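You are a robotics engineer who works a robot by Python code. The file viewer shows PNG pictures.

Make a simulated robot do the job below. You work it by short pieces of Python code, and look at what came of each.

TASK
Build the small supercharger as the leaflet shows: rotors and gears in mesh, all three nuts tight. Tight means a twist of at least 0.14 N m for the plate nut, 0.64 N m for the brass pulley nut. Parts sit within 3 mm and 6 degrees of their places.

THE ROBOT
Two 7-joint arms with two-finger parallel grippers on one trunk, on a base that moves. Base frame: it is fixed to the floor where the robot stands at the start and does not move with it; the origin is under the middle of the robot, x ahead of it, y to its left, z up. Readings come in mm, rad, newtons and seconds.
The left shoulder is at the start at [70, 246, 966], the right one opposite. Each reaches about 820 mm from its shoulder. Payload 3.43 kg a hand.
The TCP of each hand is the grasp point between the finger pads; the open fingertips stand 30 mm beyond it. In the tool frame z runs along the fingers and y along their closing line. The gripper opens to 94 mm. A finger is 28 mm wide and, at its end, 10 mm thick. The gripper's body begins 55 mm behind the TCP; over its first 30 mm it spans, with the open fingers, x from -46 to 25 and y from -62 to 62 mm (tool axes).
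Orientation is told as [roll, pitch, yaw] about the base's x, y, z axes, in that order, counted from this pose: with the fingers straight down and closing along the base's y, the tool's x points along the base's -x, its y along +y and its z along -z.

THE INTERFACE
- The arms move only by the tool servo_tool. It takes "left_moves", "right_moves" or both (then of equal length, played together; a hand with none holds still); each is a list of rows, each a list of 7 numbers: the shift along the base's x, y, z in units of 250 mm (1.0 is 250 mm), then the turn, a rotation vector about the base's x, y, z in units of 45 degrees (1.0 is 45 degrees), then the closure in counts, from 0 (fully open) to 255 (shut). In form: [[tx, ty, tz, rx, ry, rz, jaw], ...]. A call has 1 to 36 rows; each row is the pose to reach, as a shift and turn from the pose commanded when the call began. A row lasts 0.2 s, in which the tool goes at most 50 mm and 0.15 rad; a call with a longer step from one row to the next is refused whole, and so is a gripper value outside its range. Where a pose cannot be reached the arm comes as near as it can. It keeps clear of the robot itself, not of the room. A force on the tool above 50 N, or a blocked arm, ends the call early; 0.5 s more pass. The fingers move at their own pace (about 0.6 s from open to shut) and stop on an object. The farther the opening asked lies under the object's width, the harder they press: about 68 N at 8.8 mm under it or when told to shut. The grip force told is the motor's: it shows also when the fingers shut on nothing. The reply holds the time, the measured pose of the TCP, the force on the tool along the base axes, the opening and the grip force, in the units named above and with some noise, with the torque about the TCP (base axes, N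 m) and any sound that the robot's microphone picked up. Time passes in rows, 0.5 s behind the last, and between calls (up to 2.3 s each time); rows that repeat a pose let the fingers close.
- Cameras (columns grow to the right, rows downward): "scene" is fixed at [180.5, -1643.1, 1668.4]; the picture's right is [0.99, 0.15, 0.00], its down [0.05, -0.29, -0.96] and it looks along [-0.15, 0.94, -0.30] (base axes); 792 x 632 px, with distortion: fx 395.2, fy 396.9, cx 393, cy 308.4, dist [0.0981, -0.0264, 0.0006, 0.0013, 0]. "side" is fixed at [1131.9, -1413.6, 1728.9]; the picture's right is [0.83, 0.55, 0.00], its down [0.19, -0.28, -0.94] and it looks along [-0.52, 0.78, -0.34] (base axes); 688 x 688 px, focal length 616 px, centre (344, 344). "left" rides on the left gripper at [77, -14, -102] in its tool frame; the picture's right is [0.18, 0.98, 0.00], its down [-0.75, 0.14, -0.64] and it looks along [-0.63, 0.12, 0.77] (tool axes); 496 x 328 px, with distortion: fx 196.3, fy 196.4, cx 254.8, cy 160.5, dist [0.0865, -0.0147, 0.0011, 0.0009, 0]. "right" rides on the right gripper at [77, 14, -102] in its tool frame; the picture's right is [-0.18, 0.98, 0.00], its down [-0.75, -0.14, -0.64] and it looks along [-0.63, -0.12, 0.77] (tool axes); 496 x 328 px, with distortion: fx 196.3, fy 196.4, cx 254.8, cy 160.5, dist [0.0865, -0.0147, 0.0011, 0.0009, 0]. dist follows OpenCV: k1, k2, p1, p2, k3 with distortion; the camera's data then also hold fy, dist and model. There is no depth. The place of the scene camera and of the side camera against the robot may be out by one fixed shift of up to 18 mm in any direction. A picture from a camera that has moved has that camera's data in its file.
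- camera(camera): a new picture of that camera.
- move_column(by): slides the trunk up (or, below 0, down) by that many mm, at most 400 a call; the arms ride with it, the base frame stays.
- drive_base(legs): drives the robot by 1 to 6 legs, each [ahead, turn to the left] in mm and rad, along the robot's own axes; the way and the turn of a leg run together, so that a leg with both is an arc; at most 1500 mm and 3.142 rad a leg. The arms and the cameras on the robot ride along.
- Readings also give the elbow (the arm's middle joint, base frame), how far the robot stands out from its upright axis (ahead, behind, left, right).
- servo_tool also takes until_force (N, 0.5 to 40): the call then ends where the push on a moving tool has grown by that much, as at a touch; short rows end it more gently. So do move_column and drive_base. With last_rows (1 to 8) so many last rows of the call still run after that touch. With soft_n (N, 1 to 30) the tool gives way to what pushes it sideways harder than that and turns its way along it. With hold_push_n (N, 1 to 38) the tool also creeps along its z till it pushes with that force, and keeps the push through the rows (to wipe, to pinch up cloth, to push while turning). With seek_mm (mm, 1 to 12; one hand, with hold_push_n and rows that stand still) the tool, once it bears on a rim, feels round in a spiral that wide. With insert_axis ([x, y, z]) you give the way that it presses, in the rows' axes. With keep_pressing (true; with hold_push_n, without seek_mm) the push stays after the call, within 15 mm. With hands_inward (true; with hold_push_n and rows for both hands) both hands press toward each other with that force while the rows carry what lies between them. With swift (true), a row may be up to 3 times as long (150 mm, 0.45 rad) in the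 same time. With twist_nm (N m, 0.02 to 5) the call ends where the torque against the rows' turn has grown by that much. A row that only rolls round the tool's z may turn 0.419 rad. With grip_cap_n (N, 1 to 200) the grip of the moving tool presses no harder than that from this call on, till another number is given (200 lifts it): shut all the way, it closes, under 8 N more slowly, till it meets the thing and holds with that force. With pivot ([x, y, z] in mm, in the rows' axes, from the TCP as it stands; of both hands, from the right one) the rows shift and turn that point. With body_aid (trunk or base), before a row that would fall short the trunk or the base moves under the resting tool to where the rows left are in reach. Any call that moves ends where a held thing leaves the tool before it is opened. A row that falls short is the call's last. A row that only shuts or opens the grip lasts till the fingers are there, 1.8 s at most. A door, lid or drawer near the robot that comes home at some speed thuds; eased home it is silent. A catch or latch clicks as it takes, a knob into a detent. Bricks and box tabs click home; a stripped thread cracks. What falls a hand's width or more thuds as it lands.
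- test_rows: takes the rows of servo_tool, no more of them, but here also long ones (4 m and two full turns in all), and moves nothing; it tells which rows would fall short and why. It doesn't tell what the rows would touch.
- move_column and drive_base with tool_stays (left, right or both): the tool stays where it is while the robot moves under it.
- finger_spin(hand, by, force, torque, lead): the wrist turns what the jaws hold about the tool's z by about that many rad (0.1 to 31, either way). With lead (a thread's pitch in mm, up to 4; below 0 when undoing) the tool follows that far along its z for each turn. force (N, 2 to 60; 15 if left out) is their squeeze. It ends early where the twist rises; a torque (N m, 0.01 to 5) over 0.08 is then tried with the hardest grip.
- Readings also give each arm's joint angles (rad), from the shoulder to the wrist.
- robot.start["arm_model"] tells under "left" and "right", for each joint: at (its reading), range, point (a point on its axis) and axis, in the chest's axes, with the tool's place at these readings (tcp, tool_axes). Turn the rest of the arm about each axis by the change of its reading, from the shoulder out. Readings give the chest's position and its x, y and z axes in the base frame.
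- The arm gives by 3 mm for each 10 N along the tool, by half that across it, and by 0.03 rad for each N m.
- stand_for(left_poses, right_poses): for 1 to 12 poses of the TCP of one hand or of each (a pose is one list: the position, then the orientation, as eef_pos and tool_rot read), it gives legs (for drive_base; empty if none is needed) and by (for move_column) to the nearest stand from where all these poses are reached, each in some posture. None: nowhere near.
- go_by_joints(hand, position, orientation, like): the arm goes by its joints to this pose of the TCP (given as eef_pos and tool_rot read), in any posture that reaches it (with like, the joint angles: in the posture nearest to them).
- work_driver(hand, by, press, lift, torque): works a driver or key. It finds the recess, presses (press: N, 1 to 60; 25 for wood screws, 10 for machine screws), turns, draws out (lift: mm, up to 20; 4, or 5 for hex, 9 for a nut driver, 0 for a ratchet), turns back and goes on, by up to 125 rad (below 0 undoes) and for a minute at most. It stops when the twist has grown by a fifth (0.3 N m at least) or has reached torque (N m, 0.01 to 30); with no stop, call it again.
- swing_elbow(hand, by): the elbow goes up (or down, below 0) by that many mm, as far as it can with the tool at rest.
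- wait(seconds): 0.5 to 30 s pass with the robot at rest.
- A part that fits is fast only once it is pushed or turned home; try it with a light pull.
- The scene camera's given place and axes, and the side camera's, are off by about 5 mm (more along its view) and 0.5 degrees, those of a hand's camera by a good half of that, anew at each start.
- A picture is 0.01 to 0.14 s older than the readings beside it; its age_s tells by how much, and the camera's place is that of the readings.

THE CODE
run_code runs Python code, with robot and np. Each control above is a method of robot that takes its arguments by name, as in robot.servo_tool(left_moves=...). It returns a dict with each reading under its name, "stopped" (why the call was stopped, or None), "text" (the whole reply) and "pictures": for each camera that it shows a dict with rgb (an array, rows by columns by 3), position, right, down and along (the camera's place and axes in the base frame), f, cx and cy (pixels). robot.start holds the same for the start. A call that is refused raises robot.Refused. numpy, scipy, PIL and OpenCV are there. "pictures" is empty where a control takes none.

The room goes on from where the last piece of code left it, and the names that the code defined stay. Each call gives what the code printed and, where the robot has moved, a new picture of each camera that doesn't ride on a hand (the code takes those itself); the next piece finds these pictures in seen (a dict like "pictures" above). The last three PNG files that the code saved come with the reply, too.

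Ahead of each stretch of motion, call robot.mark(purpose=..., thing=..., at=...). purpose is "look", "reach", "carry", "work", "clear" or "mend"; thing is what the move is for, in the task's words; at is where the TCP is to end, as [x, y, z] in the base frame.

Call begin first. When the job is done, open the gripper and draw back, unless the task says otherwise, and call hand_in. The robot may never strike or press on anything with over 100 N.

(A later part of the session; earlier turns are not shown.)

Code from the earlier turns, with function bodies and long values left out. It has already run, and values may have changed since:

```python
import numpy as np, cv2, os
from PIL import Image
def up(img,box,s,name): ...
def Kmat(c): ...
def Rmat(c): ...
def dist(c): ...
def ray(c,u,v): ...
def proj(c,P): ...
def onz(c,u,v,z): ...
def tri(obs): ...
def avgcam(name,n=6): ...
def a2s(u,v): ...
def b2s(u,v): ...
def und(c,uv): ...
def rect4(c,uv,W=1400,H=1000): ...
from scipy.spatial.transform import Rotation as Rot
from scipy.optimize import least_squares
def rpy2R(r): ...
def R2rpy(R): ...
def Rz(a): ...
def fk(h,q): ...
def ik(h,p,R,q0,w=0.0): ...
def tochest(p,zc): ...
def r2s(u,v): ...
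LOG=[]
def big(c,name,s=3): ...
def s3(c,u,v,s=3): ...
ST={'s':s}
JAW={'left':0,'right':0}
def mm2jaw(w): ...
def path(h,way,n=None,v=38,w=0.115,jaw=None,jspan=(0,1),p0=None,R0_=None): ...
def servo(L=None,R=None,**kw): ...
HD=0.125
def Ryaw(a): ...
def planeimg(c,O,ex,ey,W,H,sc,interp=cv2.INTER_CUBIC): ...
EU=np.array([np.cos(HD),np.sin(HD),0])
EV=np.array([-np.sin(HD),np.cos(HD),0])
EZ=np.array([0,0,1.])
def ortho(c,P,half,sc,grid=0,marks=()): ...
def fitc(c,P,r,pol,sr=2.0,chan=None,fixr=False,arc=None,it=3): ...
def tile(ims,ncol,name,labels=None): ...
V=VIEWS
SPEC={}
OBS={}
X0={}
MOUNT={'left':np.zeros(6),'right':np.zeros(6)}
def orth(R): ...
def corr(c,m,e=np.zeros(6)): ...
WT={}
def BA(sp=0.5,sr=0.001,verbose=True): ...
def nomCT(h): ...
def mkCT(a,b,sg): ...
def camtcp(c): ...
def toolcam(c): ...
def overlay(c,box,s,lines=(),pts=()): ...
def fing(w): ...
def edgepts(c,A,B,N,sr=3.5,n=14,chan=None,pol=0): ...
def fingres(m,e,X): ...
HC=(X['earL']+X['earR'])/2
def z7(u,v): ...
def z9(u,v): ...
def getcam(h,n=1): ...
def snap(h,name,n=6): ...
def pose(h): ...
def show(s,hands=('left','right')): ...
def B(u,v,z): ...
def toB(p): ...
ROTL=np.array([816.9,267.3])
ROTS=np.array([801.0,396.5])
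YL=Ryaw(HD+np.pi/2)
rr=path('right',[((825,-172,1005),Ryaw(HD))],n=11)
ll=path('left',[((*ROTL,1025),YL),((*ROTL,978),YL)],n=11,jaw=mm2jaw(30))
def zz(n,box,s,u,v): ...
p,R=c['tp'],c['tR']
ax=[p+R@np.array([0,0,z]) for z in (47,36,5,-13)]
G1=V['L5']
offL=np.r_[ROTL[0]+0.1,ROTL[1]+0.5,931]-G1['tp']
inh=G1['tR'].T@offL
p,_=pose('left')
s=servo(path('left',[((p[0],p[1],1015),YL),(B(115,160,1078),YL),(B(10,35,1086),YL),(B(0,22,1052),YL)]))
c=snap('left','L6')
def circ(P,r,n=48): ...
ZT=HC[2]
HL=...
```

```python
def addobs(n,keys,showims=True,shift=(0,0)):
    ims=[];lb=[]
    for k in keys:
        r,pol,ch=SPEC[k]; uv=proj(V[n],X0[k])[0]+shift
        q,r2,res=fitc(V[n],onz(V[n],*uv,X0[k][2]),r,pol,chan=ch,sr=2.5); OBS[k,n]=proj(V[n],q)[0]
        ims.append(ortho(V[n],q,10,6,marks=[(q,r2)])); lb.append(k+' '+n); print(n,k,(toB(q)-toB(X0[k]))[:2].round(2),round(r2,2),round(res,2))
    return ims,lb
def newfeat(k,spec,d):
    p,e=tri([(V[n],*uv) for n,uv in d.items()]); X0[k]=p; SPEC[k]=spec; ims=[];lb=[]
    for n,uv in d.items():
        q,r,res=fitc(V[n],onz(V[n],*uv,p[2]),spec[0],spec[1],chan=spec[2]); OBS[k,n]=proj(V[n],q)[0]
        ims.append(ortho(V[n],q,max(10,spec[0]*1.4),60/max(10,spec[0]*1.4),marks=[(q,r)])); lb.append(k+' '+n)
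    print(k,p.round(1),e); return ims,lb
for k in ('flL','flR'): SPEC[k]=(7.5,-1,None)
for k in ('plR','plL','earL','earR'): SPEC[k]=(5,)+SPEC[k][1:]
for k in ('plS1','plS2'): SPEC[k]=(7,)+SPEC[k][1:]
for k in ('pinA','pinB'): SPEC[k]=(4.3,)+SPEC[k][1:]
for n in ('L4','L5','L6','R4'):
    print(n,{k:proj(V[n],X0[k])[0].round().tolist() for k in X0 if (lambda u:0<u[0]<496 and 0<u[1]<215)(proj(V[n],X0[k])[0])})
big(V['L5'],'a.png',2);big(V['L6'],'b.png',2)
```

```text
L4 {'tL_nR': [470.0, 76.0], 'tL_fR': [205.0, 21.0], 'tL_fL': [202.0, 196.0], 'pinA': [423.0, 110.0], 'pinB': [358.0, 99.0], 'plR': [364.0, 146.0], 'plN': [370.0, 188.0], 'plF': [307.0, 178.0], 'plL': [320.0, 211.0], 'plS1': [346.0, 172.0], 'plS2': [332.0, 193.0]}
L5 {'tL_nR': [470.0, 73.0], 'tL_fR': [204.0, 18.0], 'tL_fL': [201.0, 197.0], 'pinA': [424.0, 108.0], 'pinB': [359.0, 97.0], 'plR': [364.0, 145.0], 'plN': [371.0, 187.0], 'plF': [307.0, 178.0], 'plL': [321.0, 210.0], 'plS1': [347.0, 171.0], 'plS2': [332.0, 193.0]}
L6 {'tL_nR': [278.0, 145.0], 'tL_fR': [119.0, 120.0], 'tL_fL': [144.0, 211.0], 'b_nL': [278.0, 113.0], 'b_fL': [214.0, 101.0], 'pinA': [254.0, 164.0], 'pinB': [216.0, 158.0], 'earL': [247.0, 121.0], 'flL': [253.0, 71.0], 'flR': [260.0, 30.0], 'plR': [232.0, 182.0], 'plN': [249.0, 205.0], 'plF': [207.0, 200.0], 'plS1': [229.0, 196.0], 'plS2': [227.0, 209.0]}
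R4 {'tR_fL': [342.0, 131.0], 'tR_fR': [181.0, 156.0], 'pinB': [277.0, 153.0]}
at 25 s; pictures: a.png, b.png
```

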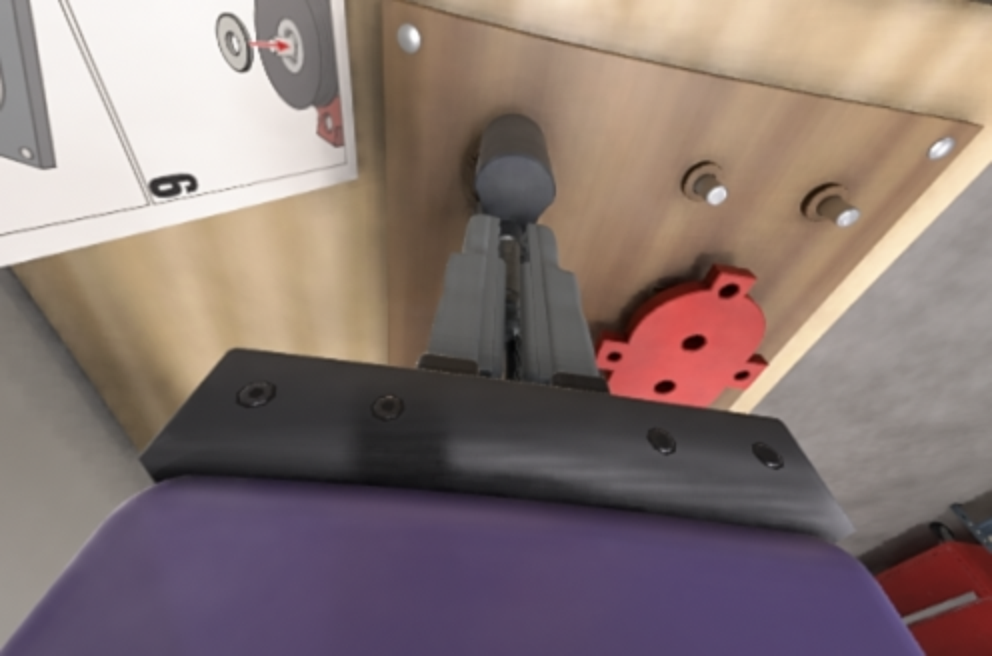

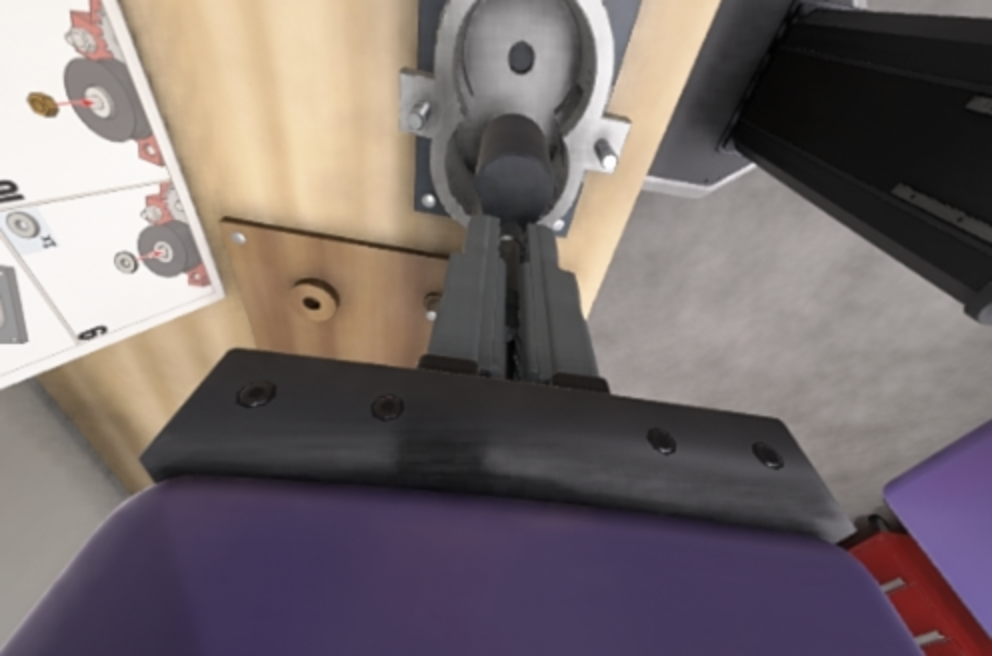

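```python
ims=[];lb=[]
def A(r): ims.extend(r[0]); lb.extend(r[1])
for n in ('L4','L5'): A(addobs(n,['tL_nR','tL_fR','pinA','pinB','plR','plF','plS1','plS2','plN']))
A(addobs('L6',['tL_fR','b_nL','b_fL','pinB','flR']))
def px(s,u,v,o=(0,0)): return (o[0]+(u+.5)/s-.5,o[1]+(v+.5)/s-.5)
A(newfeat('studN',(3.3,1,None),{'L6':px(7,1084,567,(150,0)),'R3':px(3,770,120)}))
A(newfeat('studF',(3.3,1,None),{'L6':px(7,404,424,(150,0)),'R3':px(3,818,430)}))
for n in ('L6','R3'): WT['studF',n]=0.6
tile(ims,11,'a.png',lb)
X=BA(sp=1.0,sr=0.002)
def truetcp(c):
    t=toolcam(c); R=orth(Rmat(c).T@Rmat(t)); return c['position']-R@t['position'],R
for n in ('L3','L4','L5','L6','R3'):
    p,R=truetcp(V[n]); h=V[n]['hand']; print(n,p.round(1),R2rpy(R).round(4),'cam-true',(camtcp(V[n])[0]-p).round(1),'read-true',(V[n]['s'][h+'_eef_pos']-p).round(1))
```

```text
L4 tL_nR [ 0.06 -0.13] 4.01 0.2
L4 tL_fR [ 0.58 -0.2 ] 4.86 0.06
L4 pinA [-0.24 -0.36] 4.39 0.13
L4 pinB [ 0.15 -0.06] 4.41 0.11
L4 plR [-0.21 -0.08] 5.11 0.13
L4 plF [-0.4   0.51] 3.13 0.15
L4 plS1 [0.02 0.1 ] 7.18 0.12
L4 plS2 [-0.38  0.15] 6.83 0.16
L4 plN [-0.37  0.54] 4.6 0.1
L5 tL_nR [0.17 0.61] 4.1 0.23
L5 tL_fR [0.23 0.72] 4.85 0.01
L5 pinA [0.18 0.79] 4.43 0.06
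L5 pinB [0.23 0.71] 4.36 0.1
L5 plR [-0.03  0.55] 5.24 0.18
L5 plF [0.17 0.65] 4.52 0.08
L5 plS1 [0.07 0.64] 7.18 0.12
L5 plS2 [0.01 1.02] 7.18 0.16
L5 plN [0.01 0.93] 4.64 0.14
L6 tL_fR [ 0.15 -1.69] 4.55 0.13
L6 b_nL [-0.88 -1.29] 4.2 0.19
L6 b_fL [ 0.32 -1.45] 4.79 0.09
L6 pinB [ 0.89 -2.27] 4.27 0.25
L6 flR [ 0.06 -1.69] 7.79 0.07
studN [651.1  55.  956.9] [0.5, 0.5]
studF [743.2  66.7 954.7] [0.4, 0.4]
cost 26.50543751695863 139
L [ 1.2823  2.0471  2.4528 -0.0054 -0.0015  0.0025] [0.3178 0.4977 0.9038 0.0019 0.0018 0.0019]
R [-1.6823  0.5929  3.0779  0.0025  0.0015  0.001 ] [0.37   0.5398 0.9845 0.0024 0.0022 0.0021]
L3 [-0.1755 -1.1192 -0.4288  0.0007  0.0003 -0.0009] rms 0.06 []
L4 [-0.1275  0.1825 -0.5748  0.0008 -0.0005  0.0004] rms 0.12 []
L5 [ 0.1229 -0.7362  0.091   0.0007  0.0002 -0.0003] rms 0.08 []
L6 [-0.157   0.7633  0.1267 -0.0015  0.0001 -0.0014] rms 0.15 []
LC1 [-0.5735  1.1441 -0.0166 -0.0001  0.0002  0.0004] rms 0.1 []
LC2 [-0.4194  0.0933  1.5092 -0.0004 -0.001   0.0006] rms 0.11 []
R3 [ 1.4959 -0.1633 -0.2204 -0.001   0.      0.0008] rms 0.15 []
RC1 [ 0.0999 -0.1513 -0.2159  0.0013  0.0008 -0.0006] rms 0.1 []
b_fL [737.63 145.79 861.71]
b_nL [635.76 132.93 861.72]
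b_nR [655.69 -23.26 861.71]
earL [688.76 124.56 933.25]
earR [704.54  -2.42 933.25]
flL [694.2   83.04 871.45]
flR [699.8   39.24 871.45]
pinA [645.34 231.06 881.93]
pinB [714.66 239.6  881.91]
plF [711.45 354.98 884.62]
plL [657.94 412.64 884.6 ]
plN [620.26 343.57 884.6 ]
plR [673.89 285.77 884.59]
plS1 [668.66 327.46 884.57]
plS2 [663.18 370.95 884.6 ]
studF [742.61  67.01 956.94]
studN [651.19  55.56 958.03]
tL_fL [844.21 470.37 858.89]
tL_fR [875.72 226.63 858.89]
tL_nL [581.53 438.09 858.89]
tL_nR [611.55 193.86 858.88]
tR_fL [909.48 -55.2  858.89]
tR_fR [ 940.89 -298.99  858.89]
tR_nL [646.43 -87.97 858.89]
L3 [ 801.3  261.1 1058.1] [ 0.0042 -0.0034  1.6931] cam-true [0.2 1.2 0.5] read-true [-0.4  0.6 -0.6]
L4 [817.  266.  977.3] [-0.0029  0.002   1.6973] cam-true [ 0.1 -0.1  0.6] read-true [-0.9  0.2  1.2]
L5 [816.6 267.6 977.6] [0.0009 0.0083 1.6967] cam-true [-0.1  0.8 -0. ] read-true [-0.2  0.2  0.9]
L6 [ 694.1   82.1 1053.1] [0.0011 0.0009 1.6965] cam-true [ 0.2 -0.9 -0.2] read-true [-0.6  0.2  1. ]
R3 [ 700.5   53.2 1023.1] [ 0.0015 -0.0011  0.124 ] cam-true [-1.5  0.1  0.2] read-true [ 1.1 -0.3  0.5]
at 25 s; pictures: a.png
```

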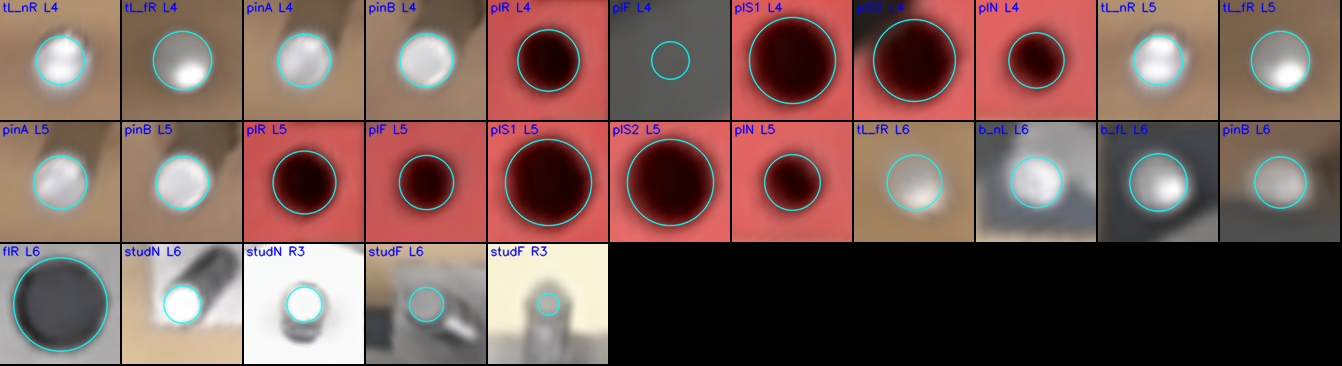

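```python
del OBS['plF','L4']
HC=np.array([696.85,61.15,933.25]); ZT=HC[2]
q,r,res=fitc(V['L6'],onz(V['L6'],*px(7,40,1060,(150,0)),870.5),7,-1); print('socket',q,r,res)
CMD={'left':[np.array([694.07,82.05,1052.7]),truetcp(V['L6'])[1]]}
def est(h):
    c=getcam(h); s=ST['s']
    return (c['tp']+np.array(s[h+'_eef_pos']))/2, orth(c['tR']+rpy2R(s[h+'_tool_rot']))
CMD['right']=list(est('right'))
def pose(h): return CMD[h][0].copy(),CMD[h][1].copy()
def servo(L=None,R=None,**kw):
    a={}
    if L is not None and R is not None:
        n=max(len(L),len(R)); L=L+[L[-1]]*(n-len(L)); R=R+[R[-1]]*(n-len(R))
    if L is not None: a['left_moves']=L
    if R is not None: a['right_moves']=R
    s=robot.servo_tool(**a,**kw); ST['s']=s; LOG.append(s)
    for h,M in (('left',L),('right',R)):
        if M is None: continue
        JAW[h]=M[-1][6]
        if s['stopped'] or any(k in kw for k in ('hold_push_n','soft_n','pivot')): CMD[h]=list(est(h))
        else:
            CMD[h]=[CMD[h][0]+np.array(M[-1][:3])*250,Rot.from_rotvec(np.array(M[-1][3:6])*np.pi/4).as_matrix()@CMD[h][1]]
    return s
def show(s,hands=('left','right')):
    print('t',s['t'],'stopped:',s['stopped'],[l for l in s['text'].split('\n') if not l.startswith(('left','right','t:','trunk','robot x','stands','chest'))])
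    for h in hands:
        p,R=est(h)
        print(h,'B',toB(p).round(1),(R2rpy(R)-[0,0,HD]).round(3),'est-cmd',(toB(p)-toB(CMD[h][0])).round(1),'F',s[h+'_wrist_force'],'T',s[h+'_ft_torque'],'open',s[h+'_opening'],'g',s[h+'_gripper_force'],'q',np.round(s[h+'_joint angles'],2))
robot.mark(purpose='carry',thing='long-shaft rotor',at=list(B(0,22,978)))
s=servo(path('left',[(B(0,21.8,1046),YL),(B(0,21.8,975),YL)],v=5),until_force=6); show(s,['left'])
c=snap('left','L7'); up(c['rgb'],(130,0,390,190),5,'a.png')
```

```text
socket [817.41039053 267.95032337 870.5       ] 6.857676243923728 0.10232024517706195
t 26.2 stopped: stopped in row 6 (left hand): the force on the tool changed by as much as was asked; the commanded pose now lies on the row's line, as far along as the tool got ["stopped in row 6 (left hand): the force on the tool changed by as much as was asked; the commanded pose now lies on the row's line, as far along as the tool got"]
left B [   0.4   23.3 1040. ] [0.001 0.003 1.571] est-cmd [0. 0. 0.] F [0.6, 0.5, -2.2] T [0.0, 0.0, -0.01] open 8.5 g 67.7 q [ 2.02  0.4   1.3   1.85  1.45  1.66 -0.71]
at 26 s; pictures: scene, side, a.png
```

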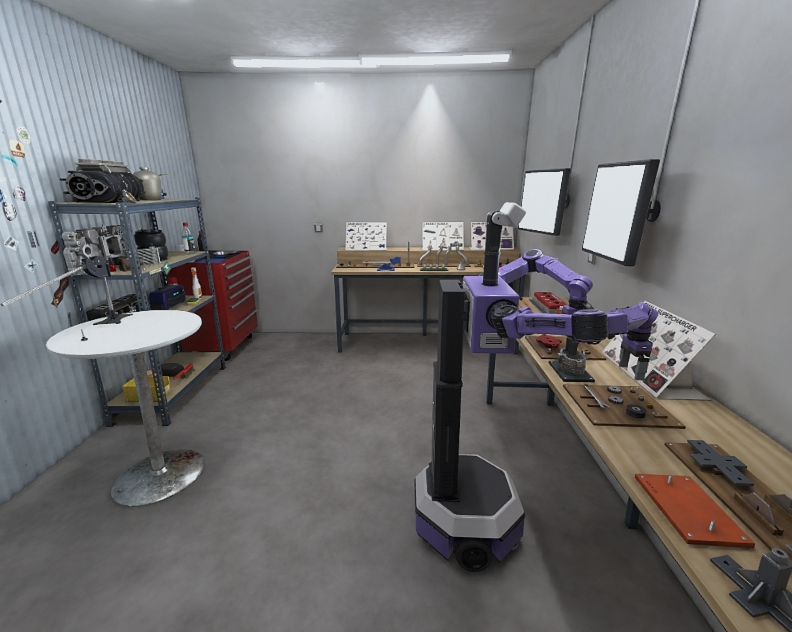

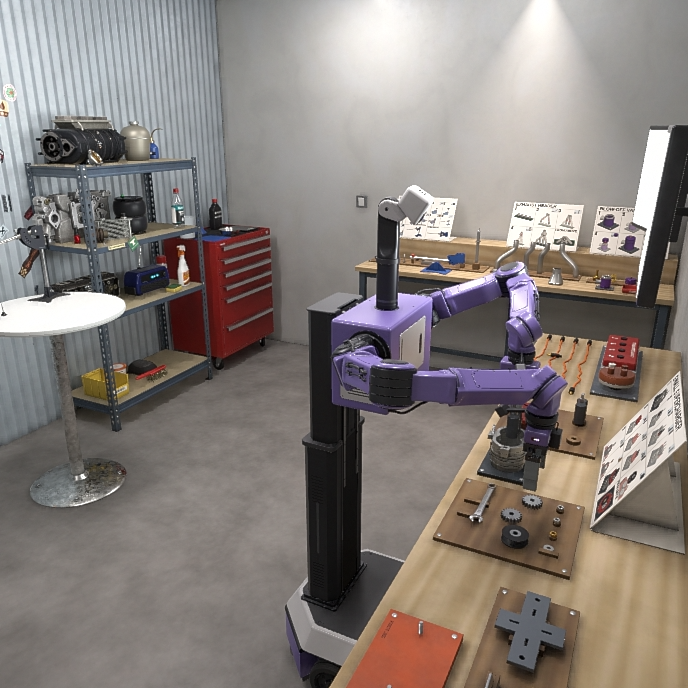

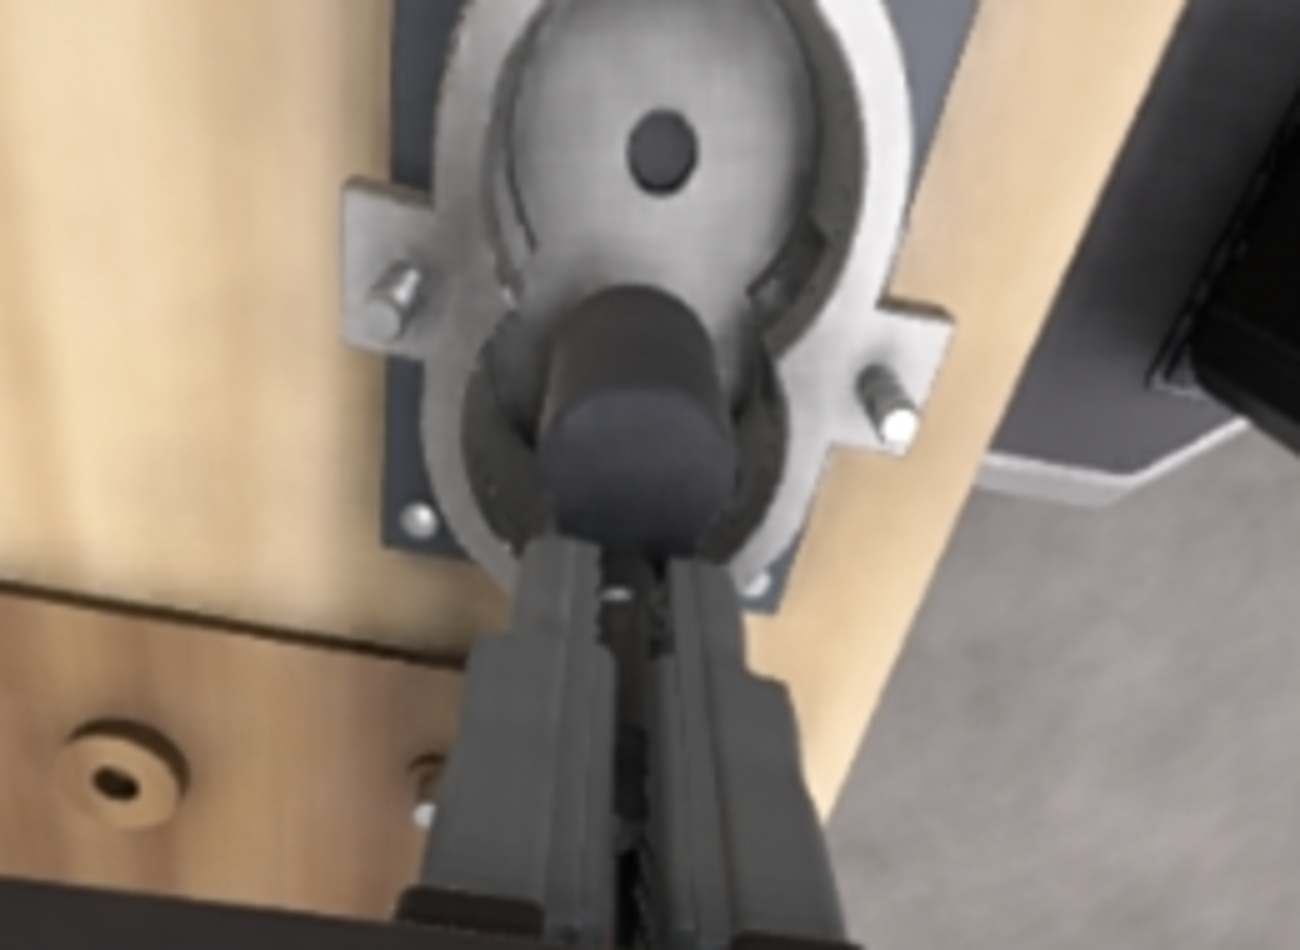

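```python
def locate(n,keys,sp=1.0,sr=0.002,quiet=True,extra=()):
    c=V[n]; h=c['hand']; e=np.zeros(6)
    for it in range(2):
        ob=[]
        for k in keys:
            r,pol,ch=SPEC[k]
            q,r2,res=fitc(c,X0[k],r,pol,chan=ch,sr=2.5); ob.append((k,X0[k],proj(c,q)[0],0.35 if k[0] in 'tb' or k=='studF' else 0.15,r2,res))
        for k,P,uv,sg in extra: ob.append((k,np.array(P,float),np.array(uv,float),sg,0,0))
        def f(e):
            d=corr(c,MOUNT[h],e); r=(proj(d,np.array([o[1] for o in ob]))-np.array([o[2] for o in ob]))/np.array([o[3] for o in ob])[:,None]
            return np.r_[r.ravel(),(e[:3]-e0)/sp,e[3:]/sr]
        e0=(np.array(c['s'][h+'_eef_pos'])-c['tp'])/2
        o=least_squares(f,e,loss='soft_l1',f_scale=2); e=o.x; c.update(corr(c,MOUNT[h],e))
    p,R=truetcp(c); c['tp2'],c['tR2']=p,R
    print(n,'TCP B',toB(p).round(2),(R2rpy(R)-[0,0,HD]).round(4),'vs cmd',(toB(p)-toB(CMD[h][0])).round(2),[(x[0],round(float(x[4]),1),(proj(c,x[1])[0]-x[2]).round(1).tolist()) for x in ob])
    return p,R
X0['studN']=B(-46,0,957.7); X0['studF']=B(46,0,957.7); X0['flR']=B(0,-22,871.45); X0['flL']=B(0,22,871.45); X0['earL']=B(0,64,ZT); X0['earR']=B(0,-64,ZT)
locate('L6',['flR','studN','studF','b_fL','tL_fR']);p,R=locate('L7',['flR','studN','studF','b_fL','tL_fR'])
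# rotor outline in hand
def lobe(c,p,R,zt,x0,n=20):
    return [p+R@np.array([x0+15*np.cos(t),15*np.sin(t),zt]) for t in np.linspace(-1.7,1.7,n)]
c=V['L7']
Image.fromarray(overlay(c,(200,20,320,130),10,[lobe(c,p,R,46.5,17),lobe(c,p,R,106.5,17),circ(B(0,22,ZT),33.5),circ(B(0,-22,ZT),33.5)])).save('a.png')
```

```text
L6 TCP B [  -0.17   21.1  1052.68] [0.001  0.0002 1.5706] vs cmd [-0.53 -2.2  12.68] [('flR', 7.8, [0.0, 0.1]), ('studN', 3.1, [0.0, -0.2]), ('studF', 2.8, [-0.1, 0.1]), ('b_fL', 4.8, [0.0, 0.1]), ('tL_fR', 4.6, [-0.1, -0.1])]
L7 TCP B [   1.17   22.43 1038.02] [0.0001 0.0035 1.5703] vs cmd [ 0.82 -0.86 -1.99] [('flR', 7.8, [-0.0, -0.1]), ('studN', 2.9, [-0.1, 0.1]), ('studF', 4.0, [0.7, -1.0]), ('b_fL', 4.8, [0.0, 0.2]), ('tL_fR', 4.7, [0.0, 0.1])]
at 26 s; pictures: a.png
```

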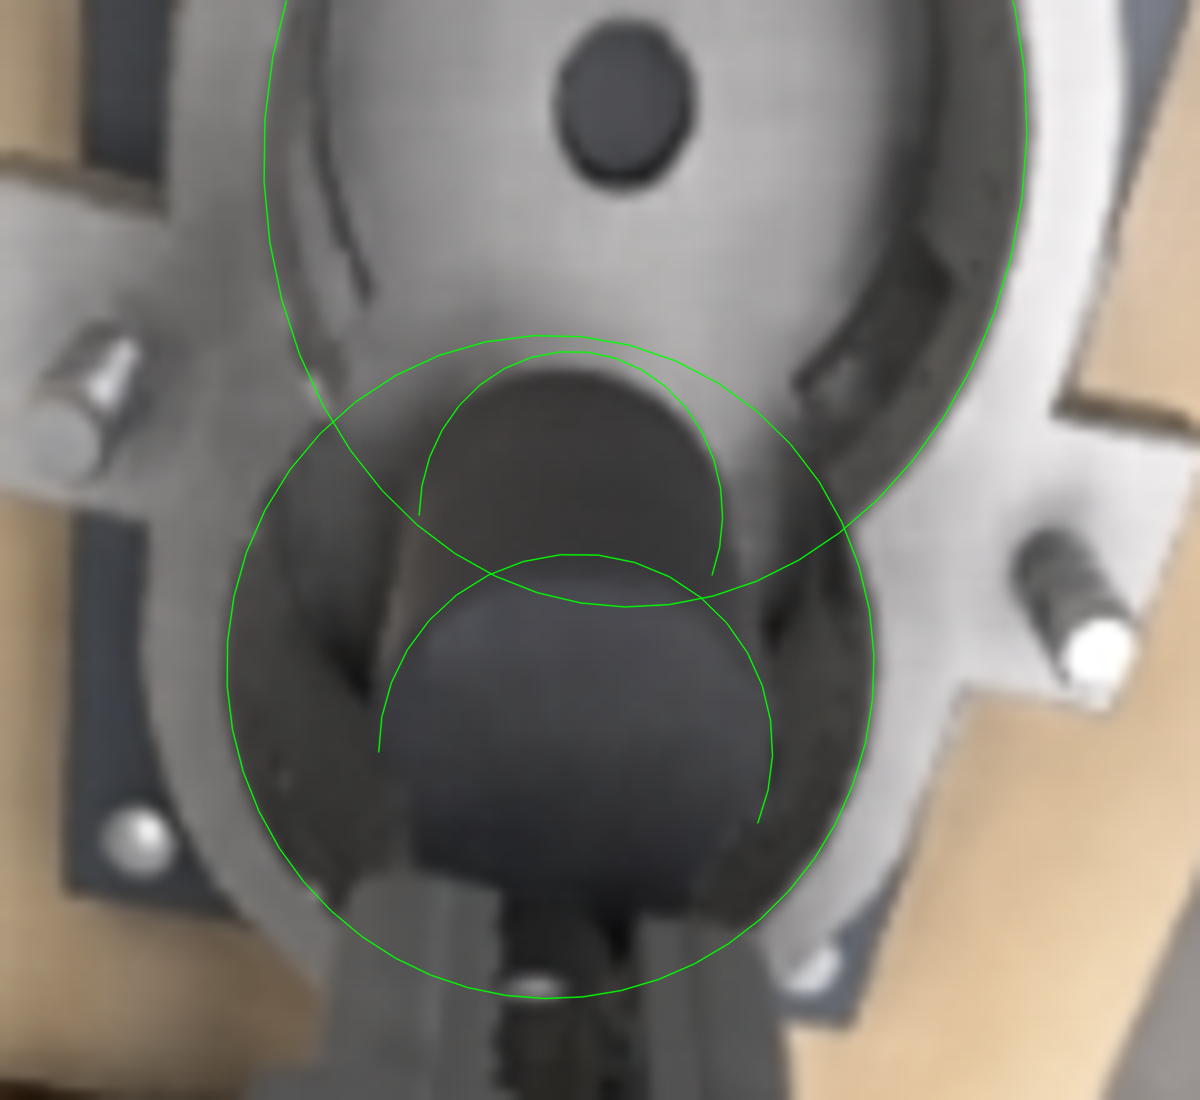

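```python
def rel(h,du,dv,dz): return pose(h)[0]+EU*du+EV*dv+EZ*dz
robot.mark(purpose='carry',thing='long-shaft rotor',at=list(B(0,21,978)))
R=pose('left')[1]
s=servo(path('left',[(rel('left',-1.1,-1.5,1.0),R),(rel('left',-1.2,-1.6,-4),R),(rel('left',-1.2,-1.6,-66),R)],v=5),until_force=6); show(s,['left'])
c=snap('left','L8'); up(c['rgb'],(130,0,390,190),5,'a.png')
```

```text
t 30.2 stopped: stopped in row 17 (left hand): the force on the tool changed by as much as was asked; the commanded pose now lies on the row's line, as far along as the tool got ["stopped in row 17 (left hand): the force on the tool changed by as much as was asked; the commanded pose now lies on the row's line, as far along as the tool got"]
left B [ -0.1  19.7 979.9] [ 0.002 -0.007  1.572] est-cmd [0. 0. 0.] F [-0.3, -0.8, -2.6] T [-0.01, -0.05, 0.02] open 8.5 g 68.4 q [ 1.92  0.37  1.24  1.87  1.38  1.56 -0.62]
at 30 s; pictures: scene, side, a.png
```

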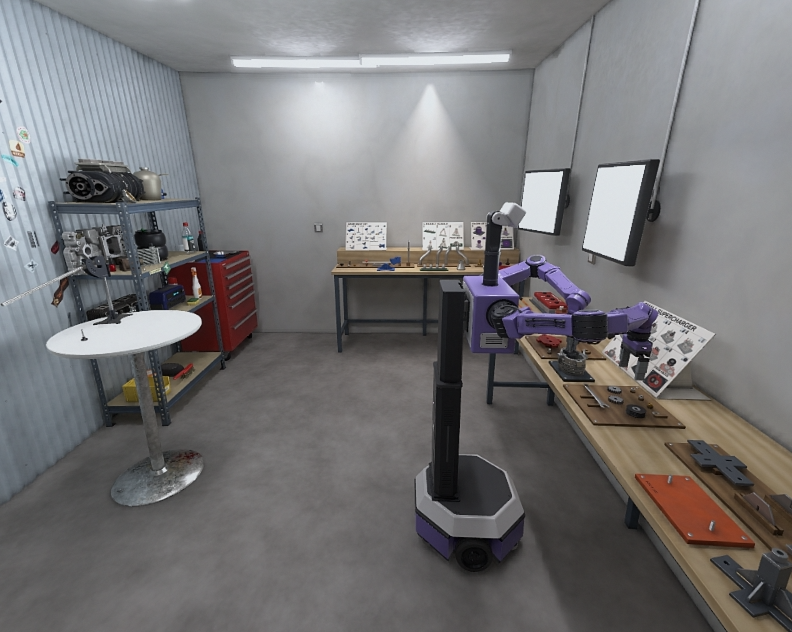

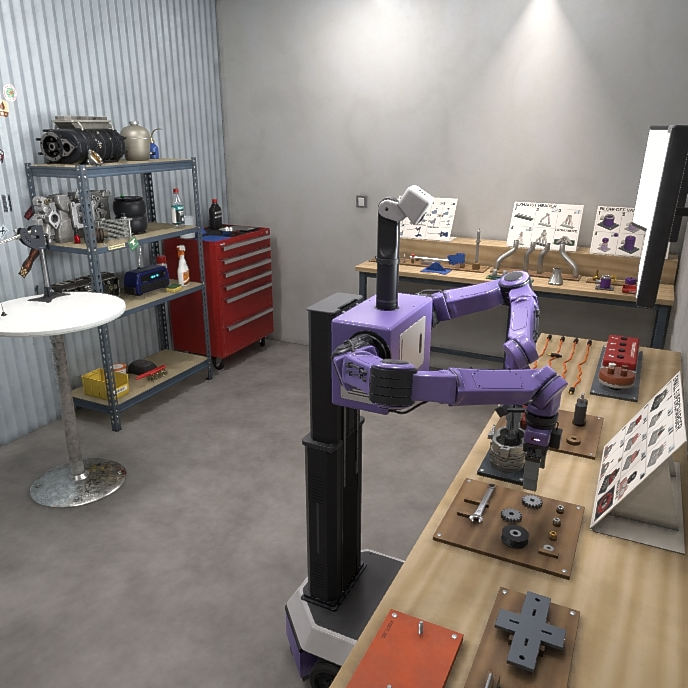

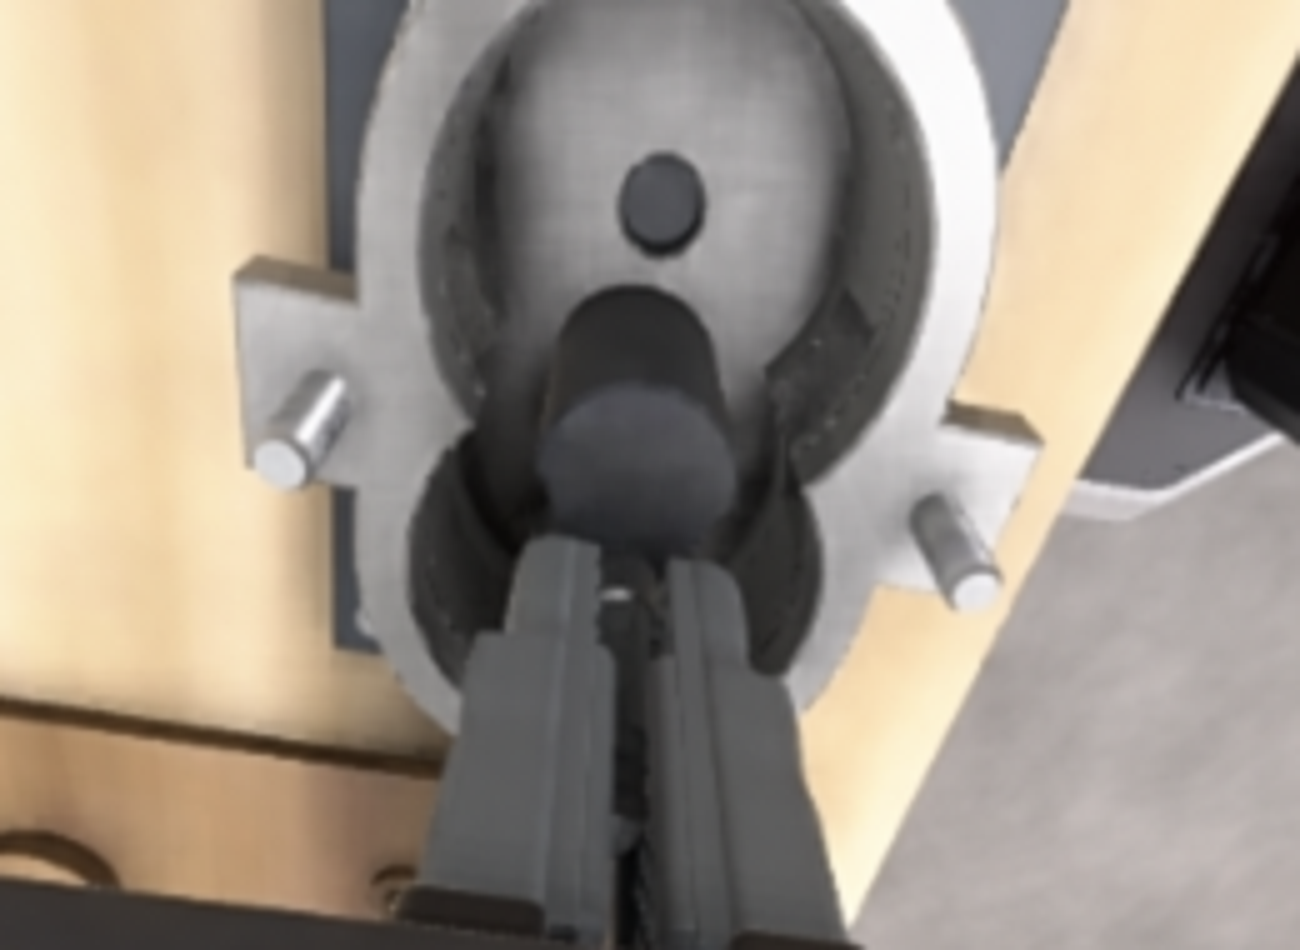

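```python
p,R=locate('L8',['flR','studN','studF'])
CMD['left'][0]=p.copy()
robot.mark(purpose='clear',thing='long-shaft rotor',at=list(rel('left',0,0,60)))
s=servo(path('left',[(p,None)],n=2,jaw=mm2jaw(30),jspan=(0,0.4)))
robot.mark(purpose='reach',thing='short-shaft rotor',at=[*ROTS,974])
RS=np.r_[ROTS,0]+[0.3,0.5,0]
s=servo(path('left',[(rel('left',0,0,45),YL),(B(35,80,1040),YL),(RS+[-15,-30,1030],YL),(RS+[0,0,1000],YL),(RS+[0,0,974],YL)])); show(s,['left'])
c=snap('left','L9'); big(c,'a.png',2)
p,R=locate('L9',['tL_fL','plL','plF','plS2','plN'])
Image.fromarray(overlay(c,(190,40,330,170),8,[lobe(c,RS,YL,-931,17),lobe(c,RS,YL,-871,17)],[RS+[0,0,959]])).save('b.png')
```

```text
L8 TCP B [ -0.19  20.12 978.64] [ 0.0006 -0.0077  1.5718] vs cmd [-0.13  0.43 -1.21] [('flR', 7.9, [0.0, 0.1]), ('studN', 2.8, [-0.0, -0.1]), ('studF', 3.0, [-0.1, -0.0])]
t 34.4 stopped: None []
left B [146.  320.8 975.9] [0.    0.001 1.571] est-cmd [0.5 0.6 1.9] F [-0.1, -0.2, 0.5] T [-0.01, -0.02, 0.01] open 29.7 g 0.1 q [ 1.99  0.87  0.98  1.5   1.39  1.6  -1.53]
L9 TCP B [145.6  320.91 974.69] [0.0014 0.0016 1.5715] vs cmd [0.09 0.7  0.69] [('tL_fL', 4.5, [1.1, -0.0]), ('plL', 5.3, [-0.2, 0.1]), ('plF', 4.9, [-0.2, 0.1]), ('plS2', 7.2, [0.2, -0.2]), ('plN', 4.5, [0.1, 0.0])]
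at 34 s; pictures: scene, side, a.png, b.png
```

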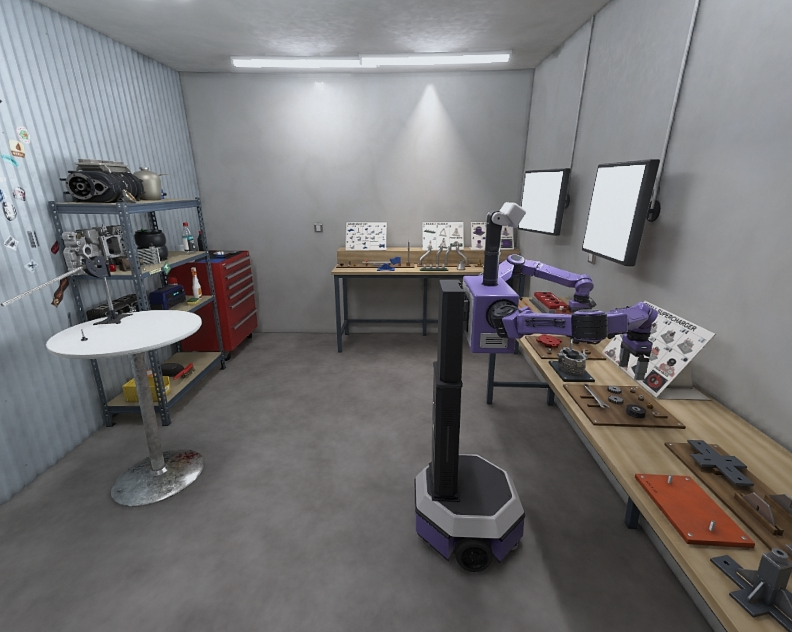

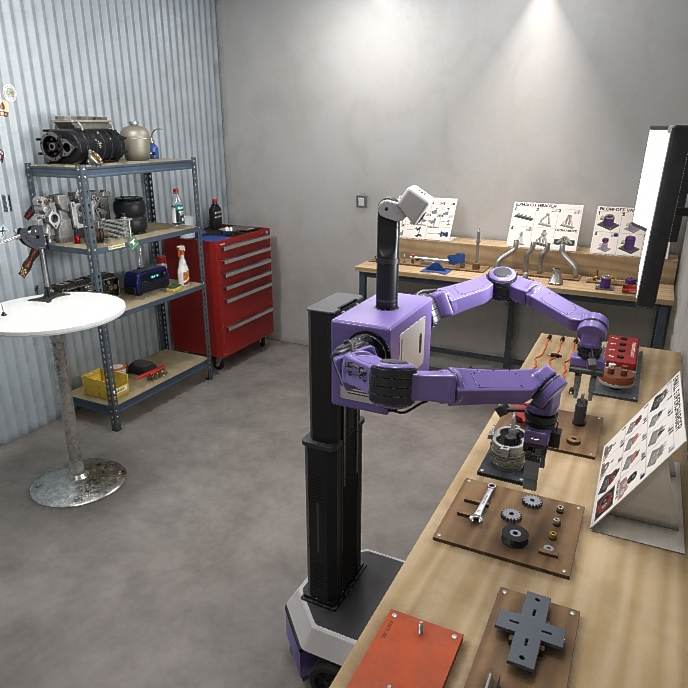

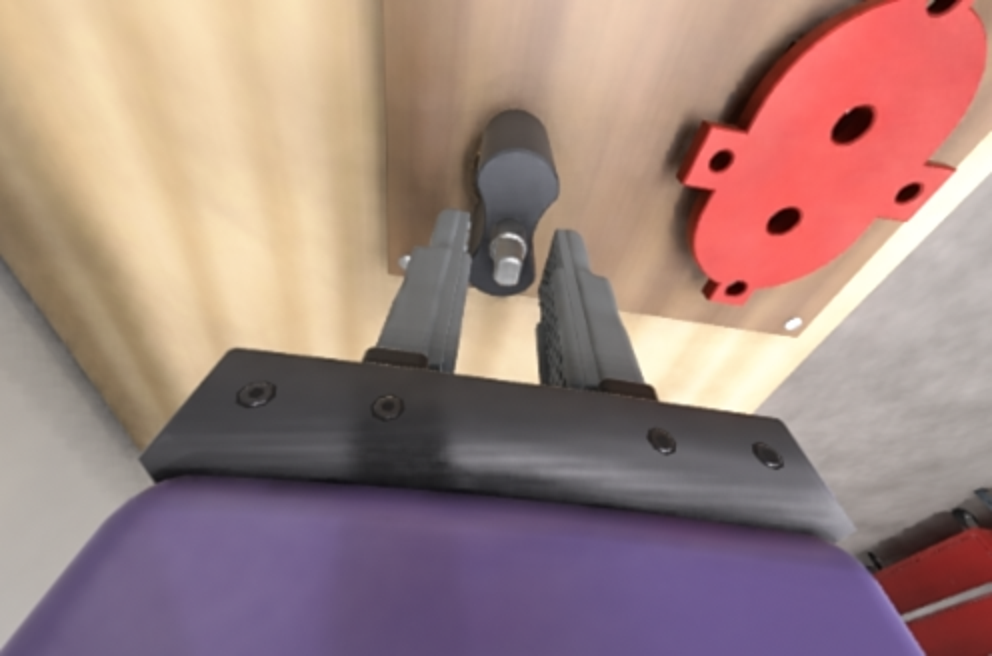

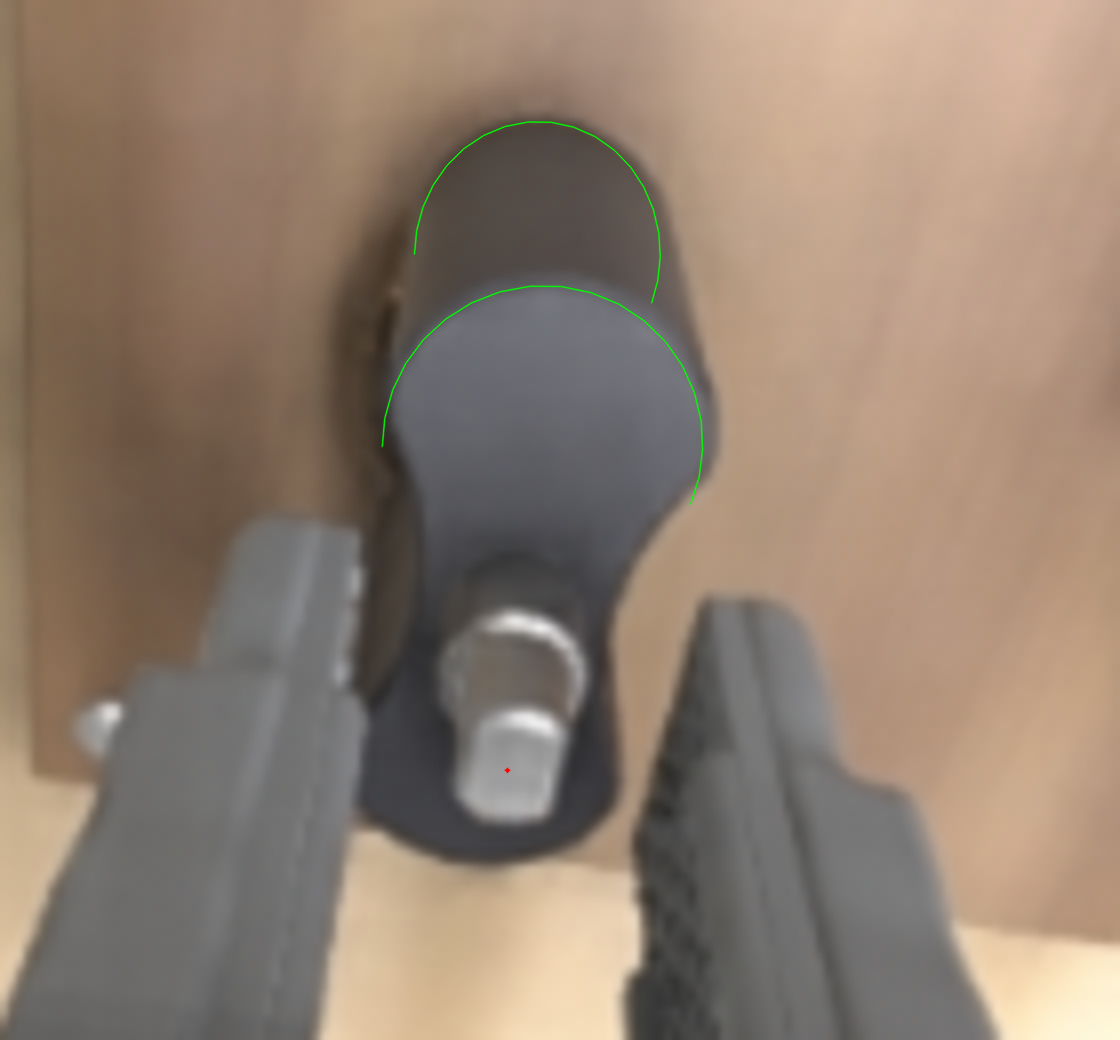

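```python
CMD['left'][0]=(p+est('left')[0]*0+CMD['left'][0])/2
robot.mark(purpose='reach',thing='short-shaft rotor',at=[*ROTS,974])
s=servo(path('left',[(rel('left',-0.6,-1.0,-0.5),YL)],n=3,jaw=255,jspan=(0.2,1))); show(s,['left'])
c=snap('left','L10'); p,R=locate('L10',['plL','plF','plS2','plN'])
Y0=Ryaw(HD)
if 7<s['left_opening']<10:
    robot.mark(purpose='carry',thing='short-shaft rotor',at=list(B(0,-22,1046)))
    p0=pose('left')[0]
    s=servo(path('left',[((p0[0],p0[1],1012),YL),(B(120,230,1070),Ryaw(HD+1.2)),(B(45,30,1115),Ryaw(HD+0.25)),(B(5,-25,1110),Y0),(B(0,-24,1085),Y0),(B(0,-22.3,1047),Y0)],v=42)); show(s,['left'])
    c=snap('left','L11'); big(c,'a.png',2)
    Image.fromarray(overlay(c,(160,0,370,150),7,HL)).save('b.png')
```

```text
t 35.8 stopped: None []
left B [144.1 320.4 975. ] [-0.002  0.001  1.572] est-cmd [-0.9  0.8  1.1] F [1.2, 0.2, 0.3] T [0.02, -0.04, -0.02] open 12.7 g 67.7 q [ 1.99  0.87  0.98  1.51  1.38  1.6  -1.52]
L10 TCP B [144.22 320.09 974.64] [-0.0019  0.0005  1.5724] vs cmd [-0.73  0.53  0.8 ] [('plL', 5.3, [-0.1, -0.0]), ('plF', 4.9, [-0.1, 0.1]), ('plS2', 7.1, [0.2, -0.0]), ('plN', 4.6, [-0.0, -0.0])]
at 36 s; pictures: scene, side
```

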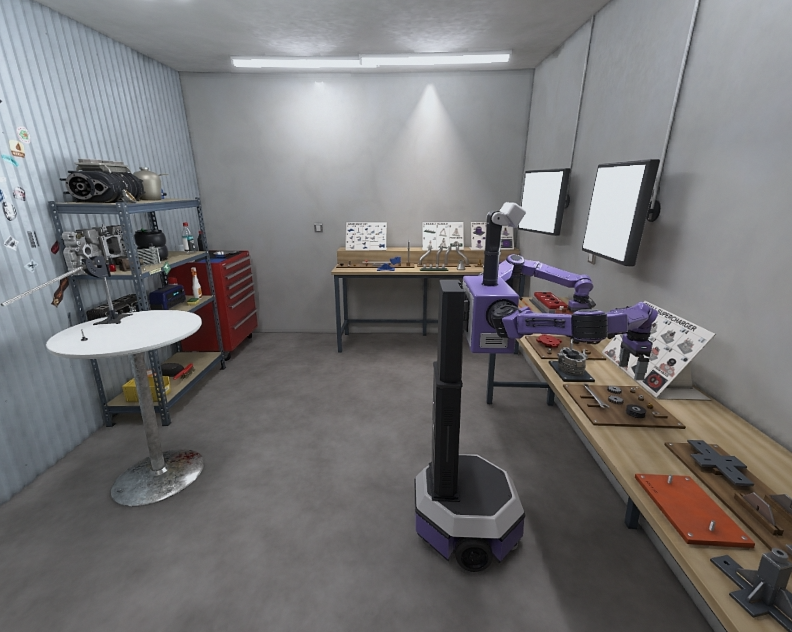

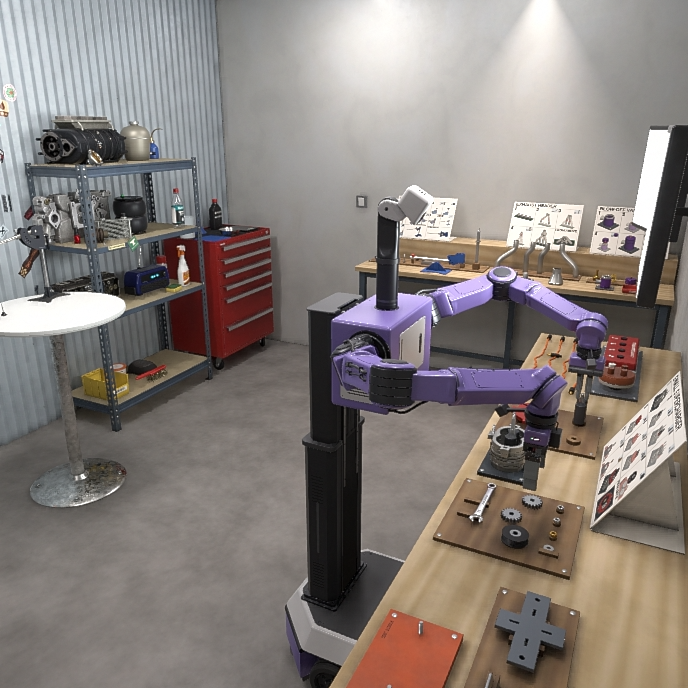

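```python
tile([np.array(Image.fromarray(V[n]['rgb'][85:160,215:300]).resize((85*7,75*7),Image.BICUBIC)) for n in ('L9','L10','L4','L5')],2,'a.png')
def z8(u,v): return zz('L9',(190,40),8,u,v)
print('short top',tri([z8(510,770),z9(992,590),z7(143,1055)]),'shoulder',tri([z8(512,675),z9(984,518),z7(153,1002)]))
print([toB(onz(*z8(512,675),z)).round(1) for z in (940,943,946)],[toB(onz(*z8(510,770),z)).round(1) for z in (957,959,961)])
```

```text
short top (array([801.11168157, 396.46013842, 958.88078742]), [0.5, 0.5, 0.1]) shoulder (array([800.65668702, 397.14303275, 941.28413805]), [0.3, 0.9, 0.7])
[array([144.9, 321.4, 940. ]), array([145.2, 319.7, 943. ]), array([145.5, 318.1, 946. ])] [array([145. , 321.4, 957. ]), array([145.2, 320.2, 959. ]), array([145.5, 318.9, 961. ])]
at 36 s; pictures: a.png
```

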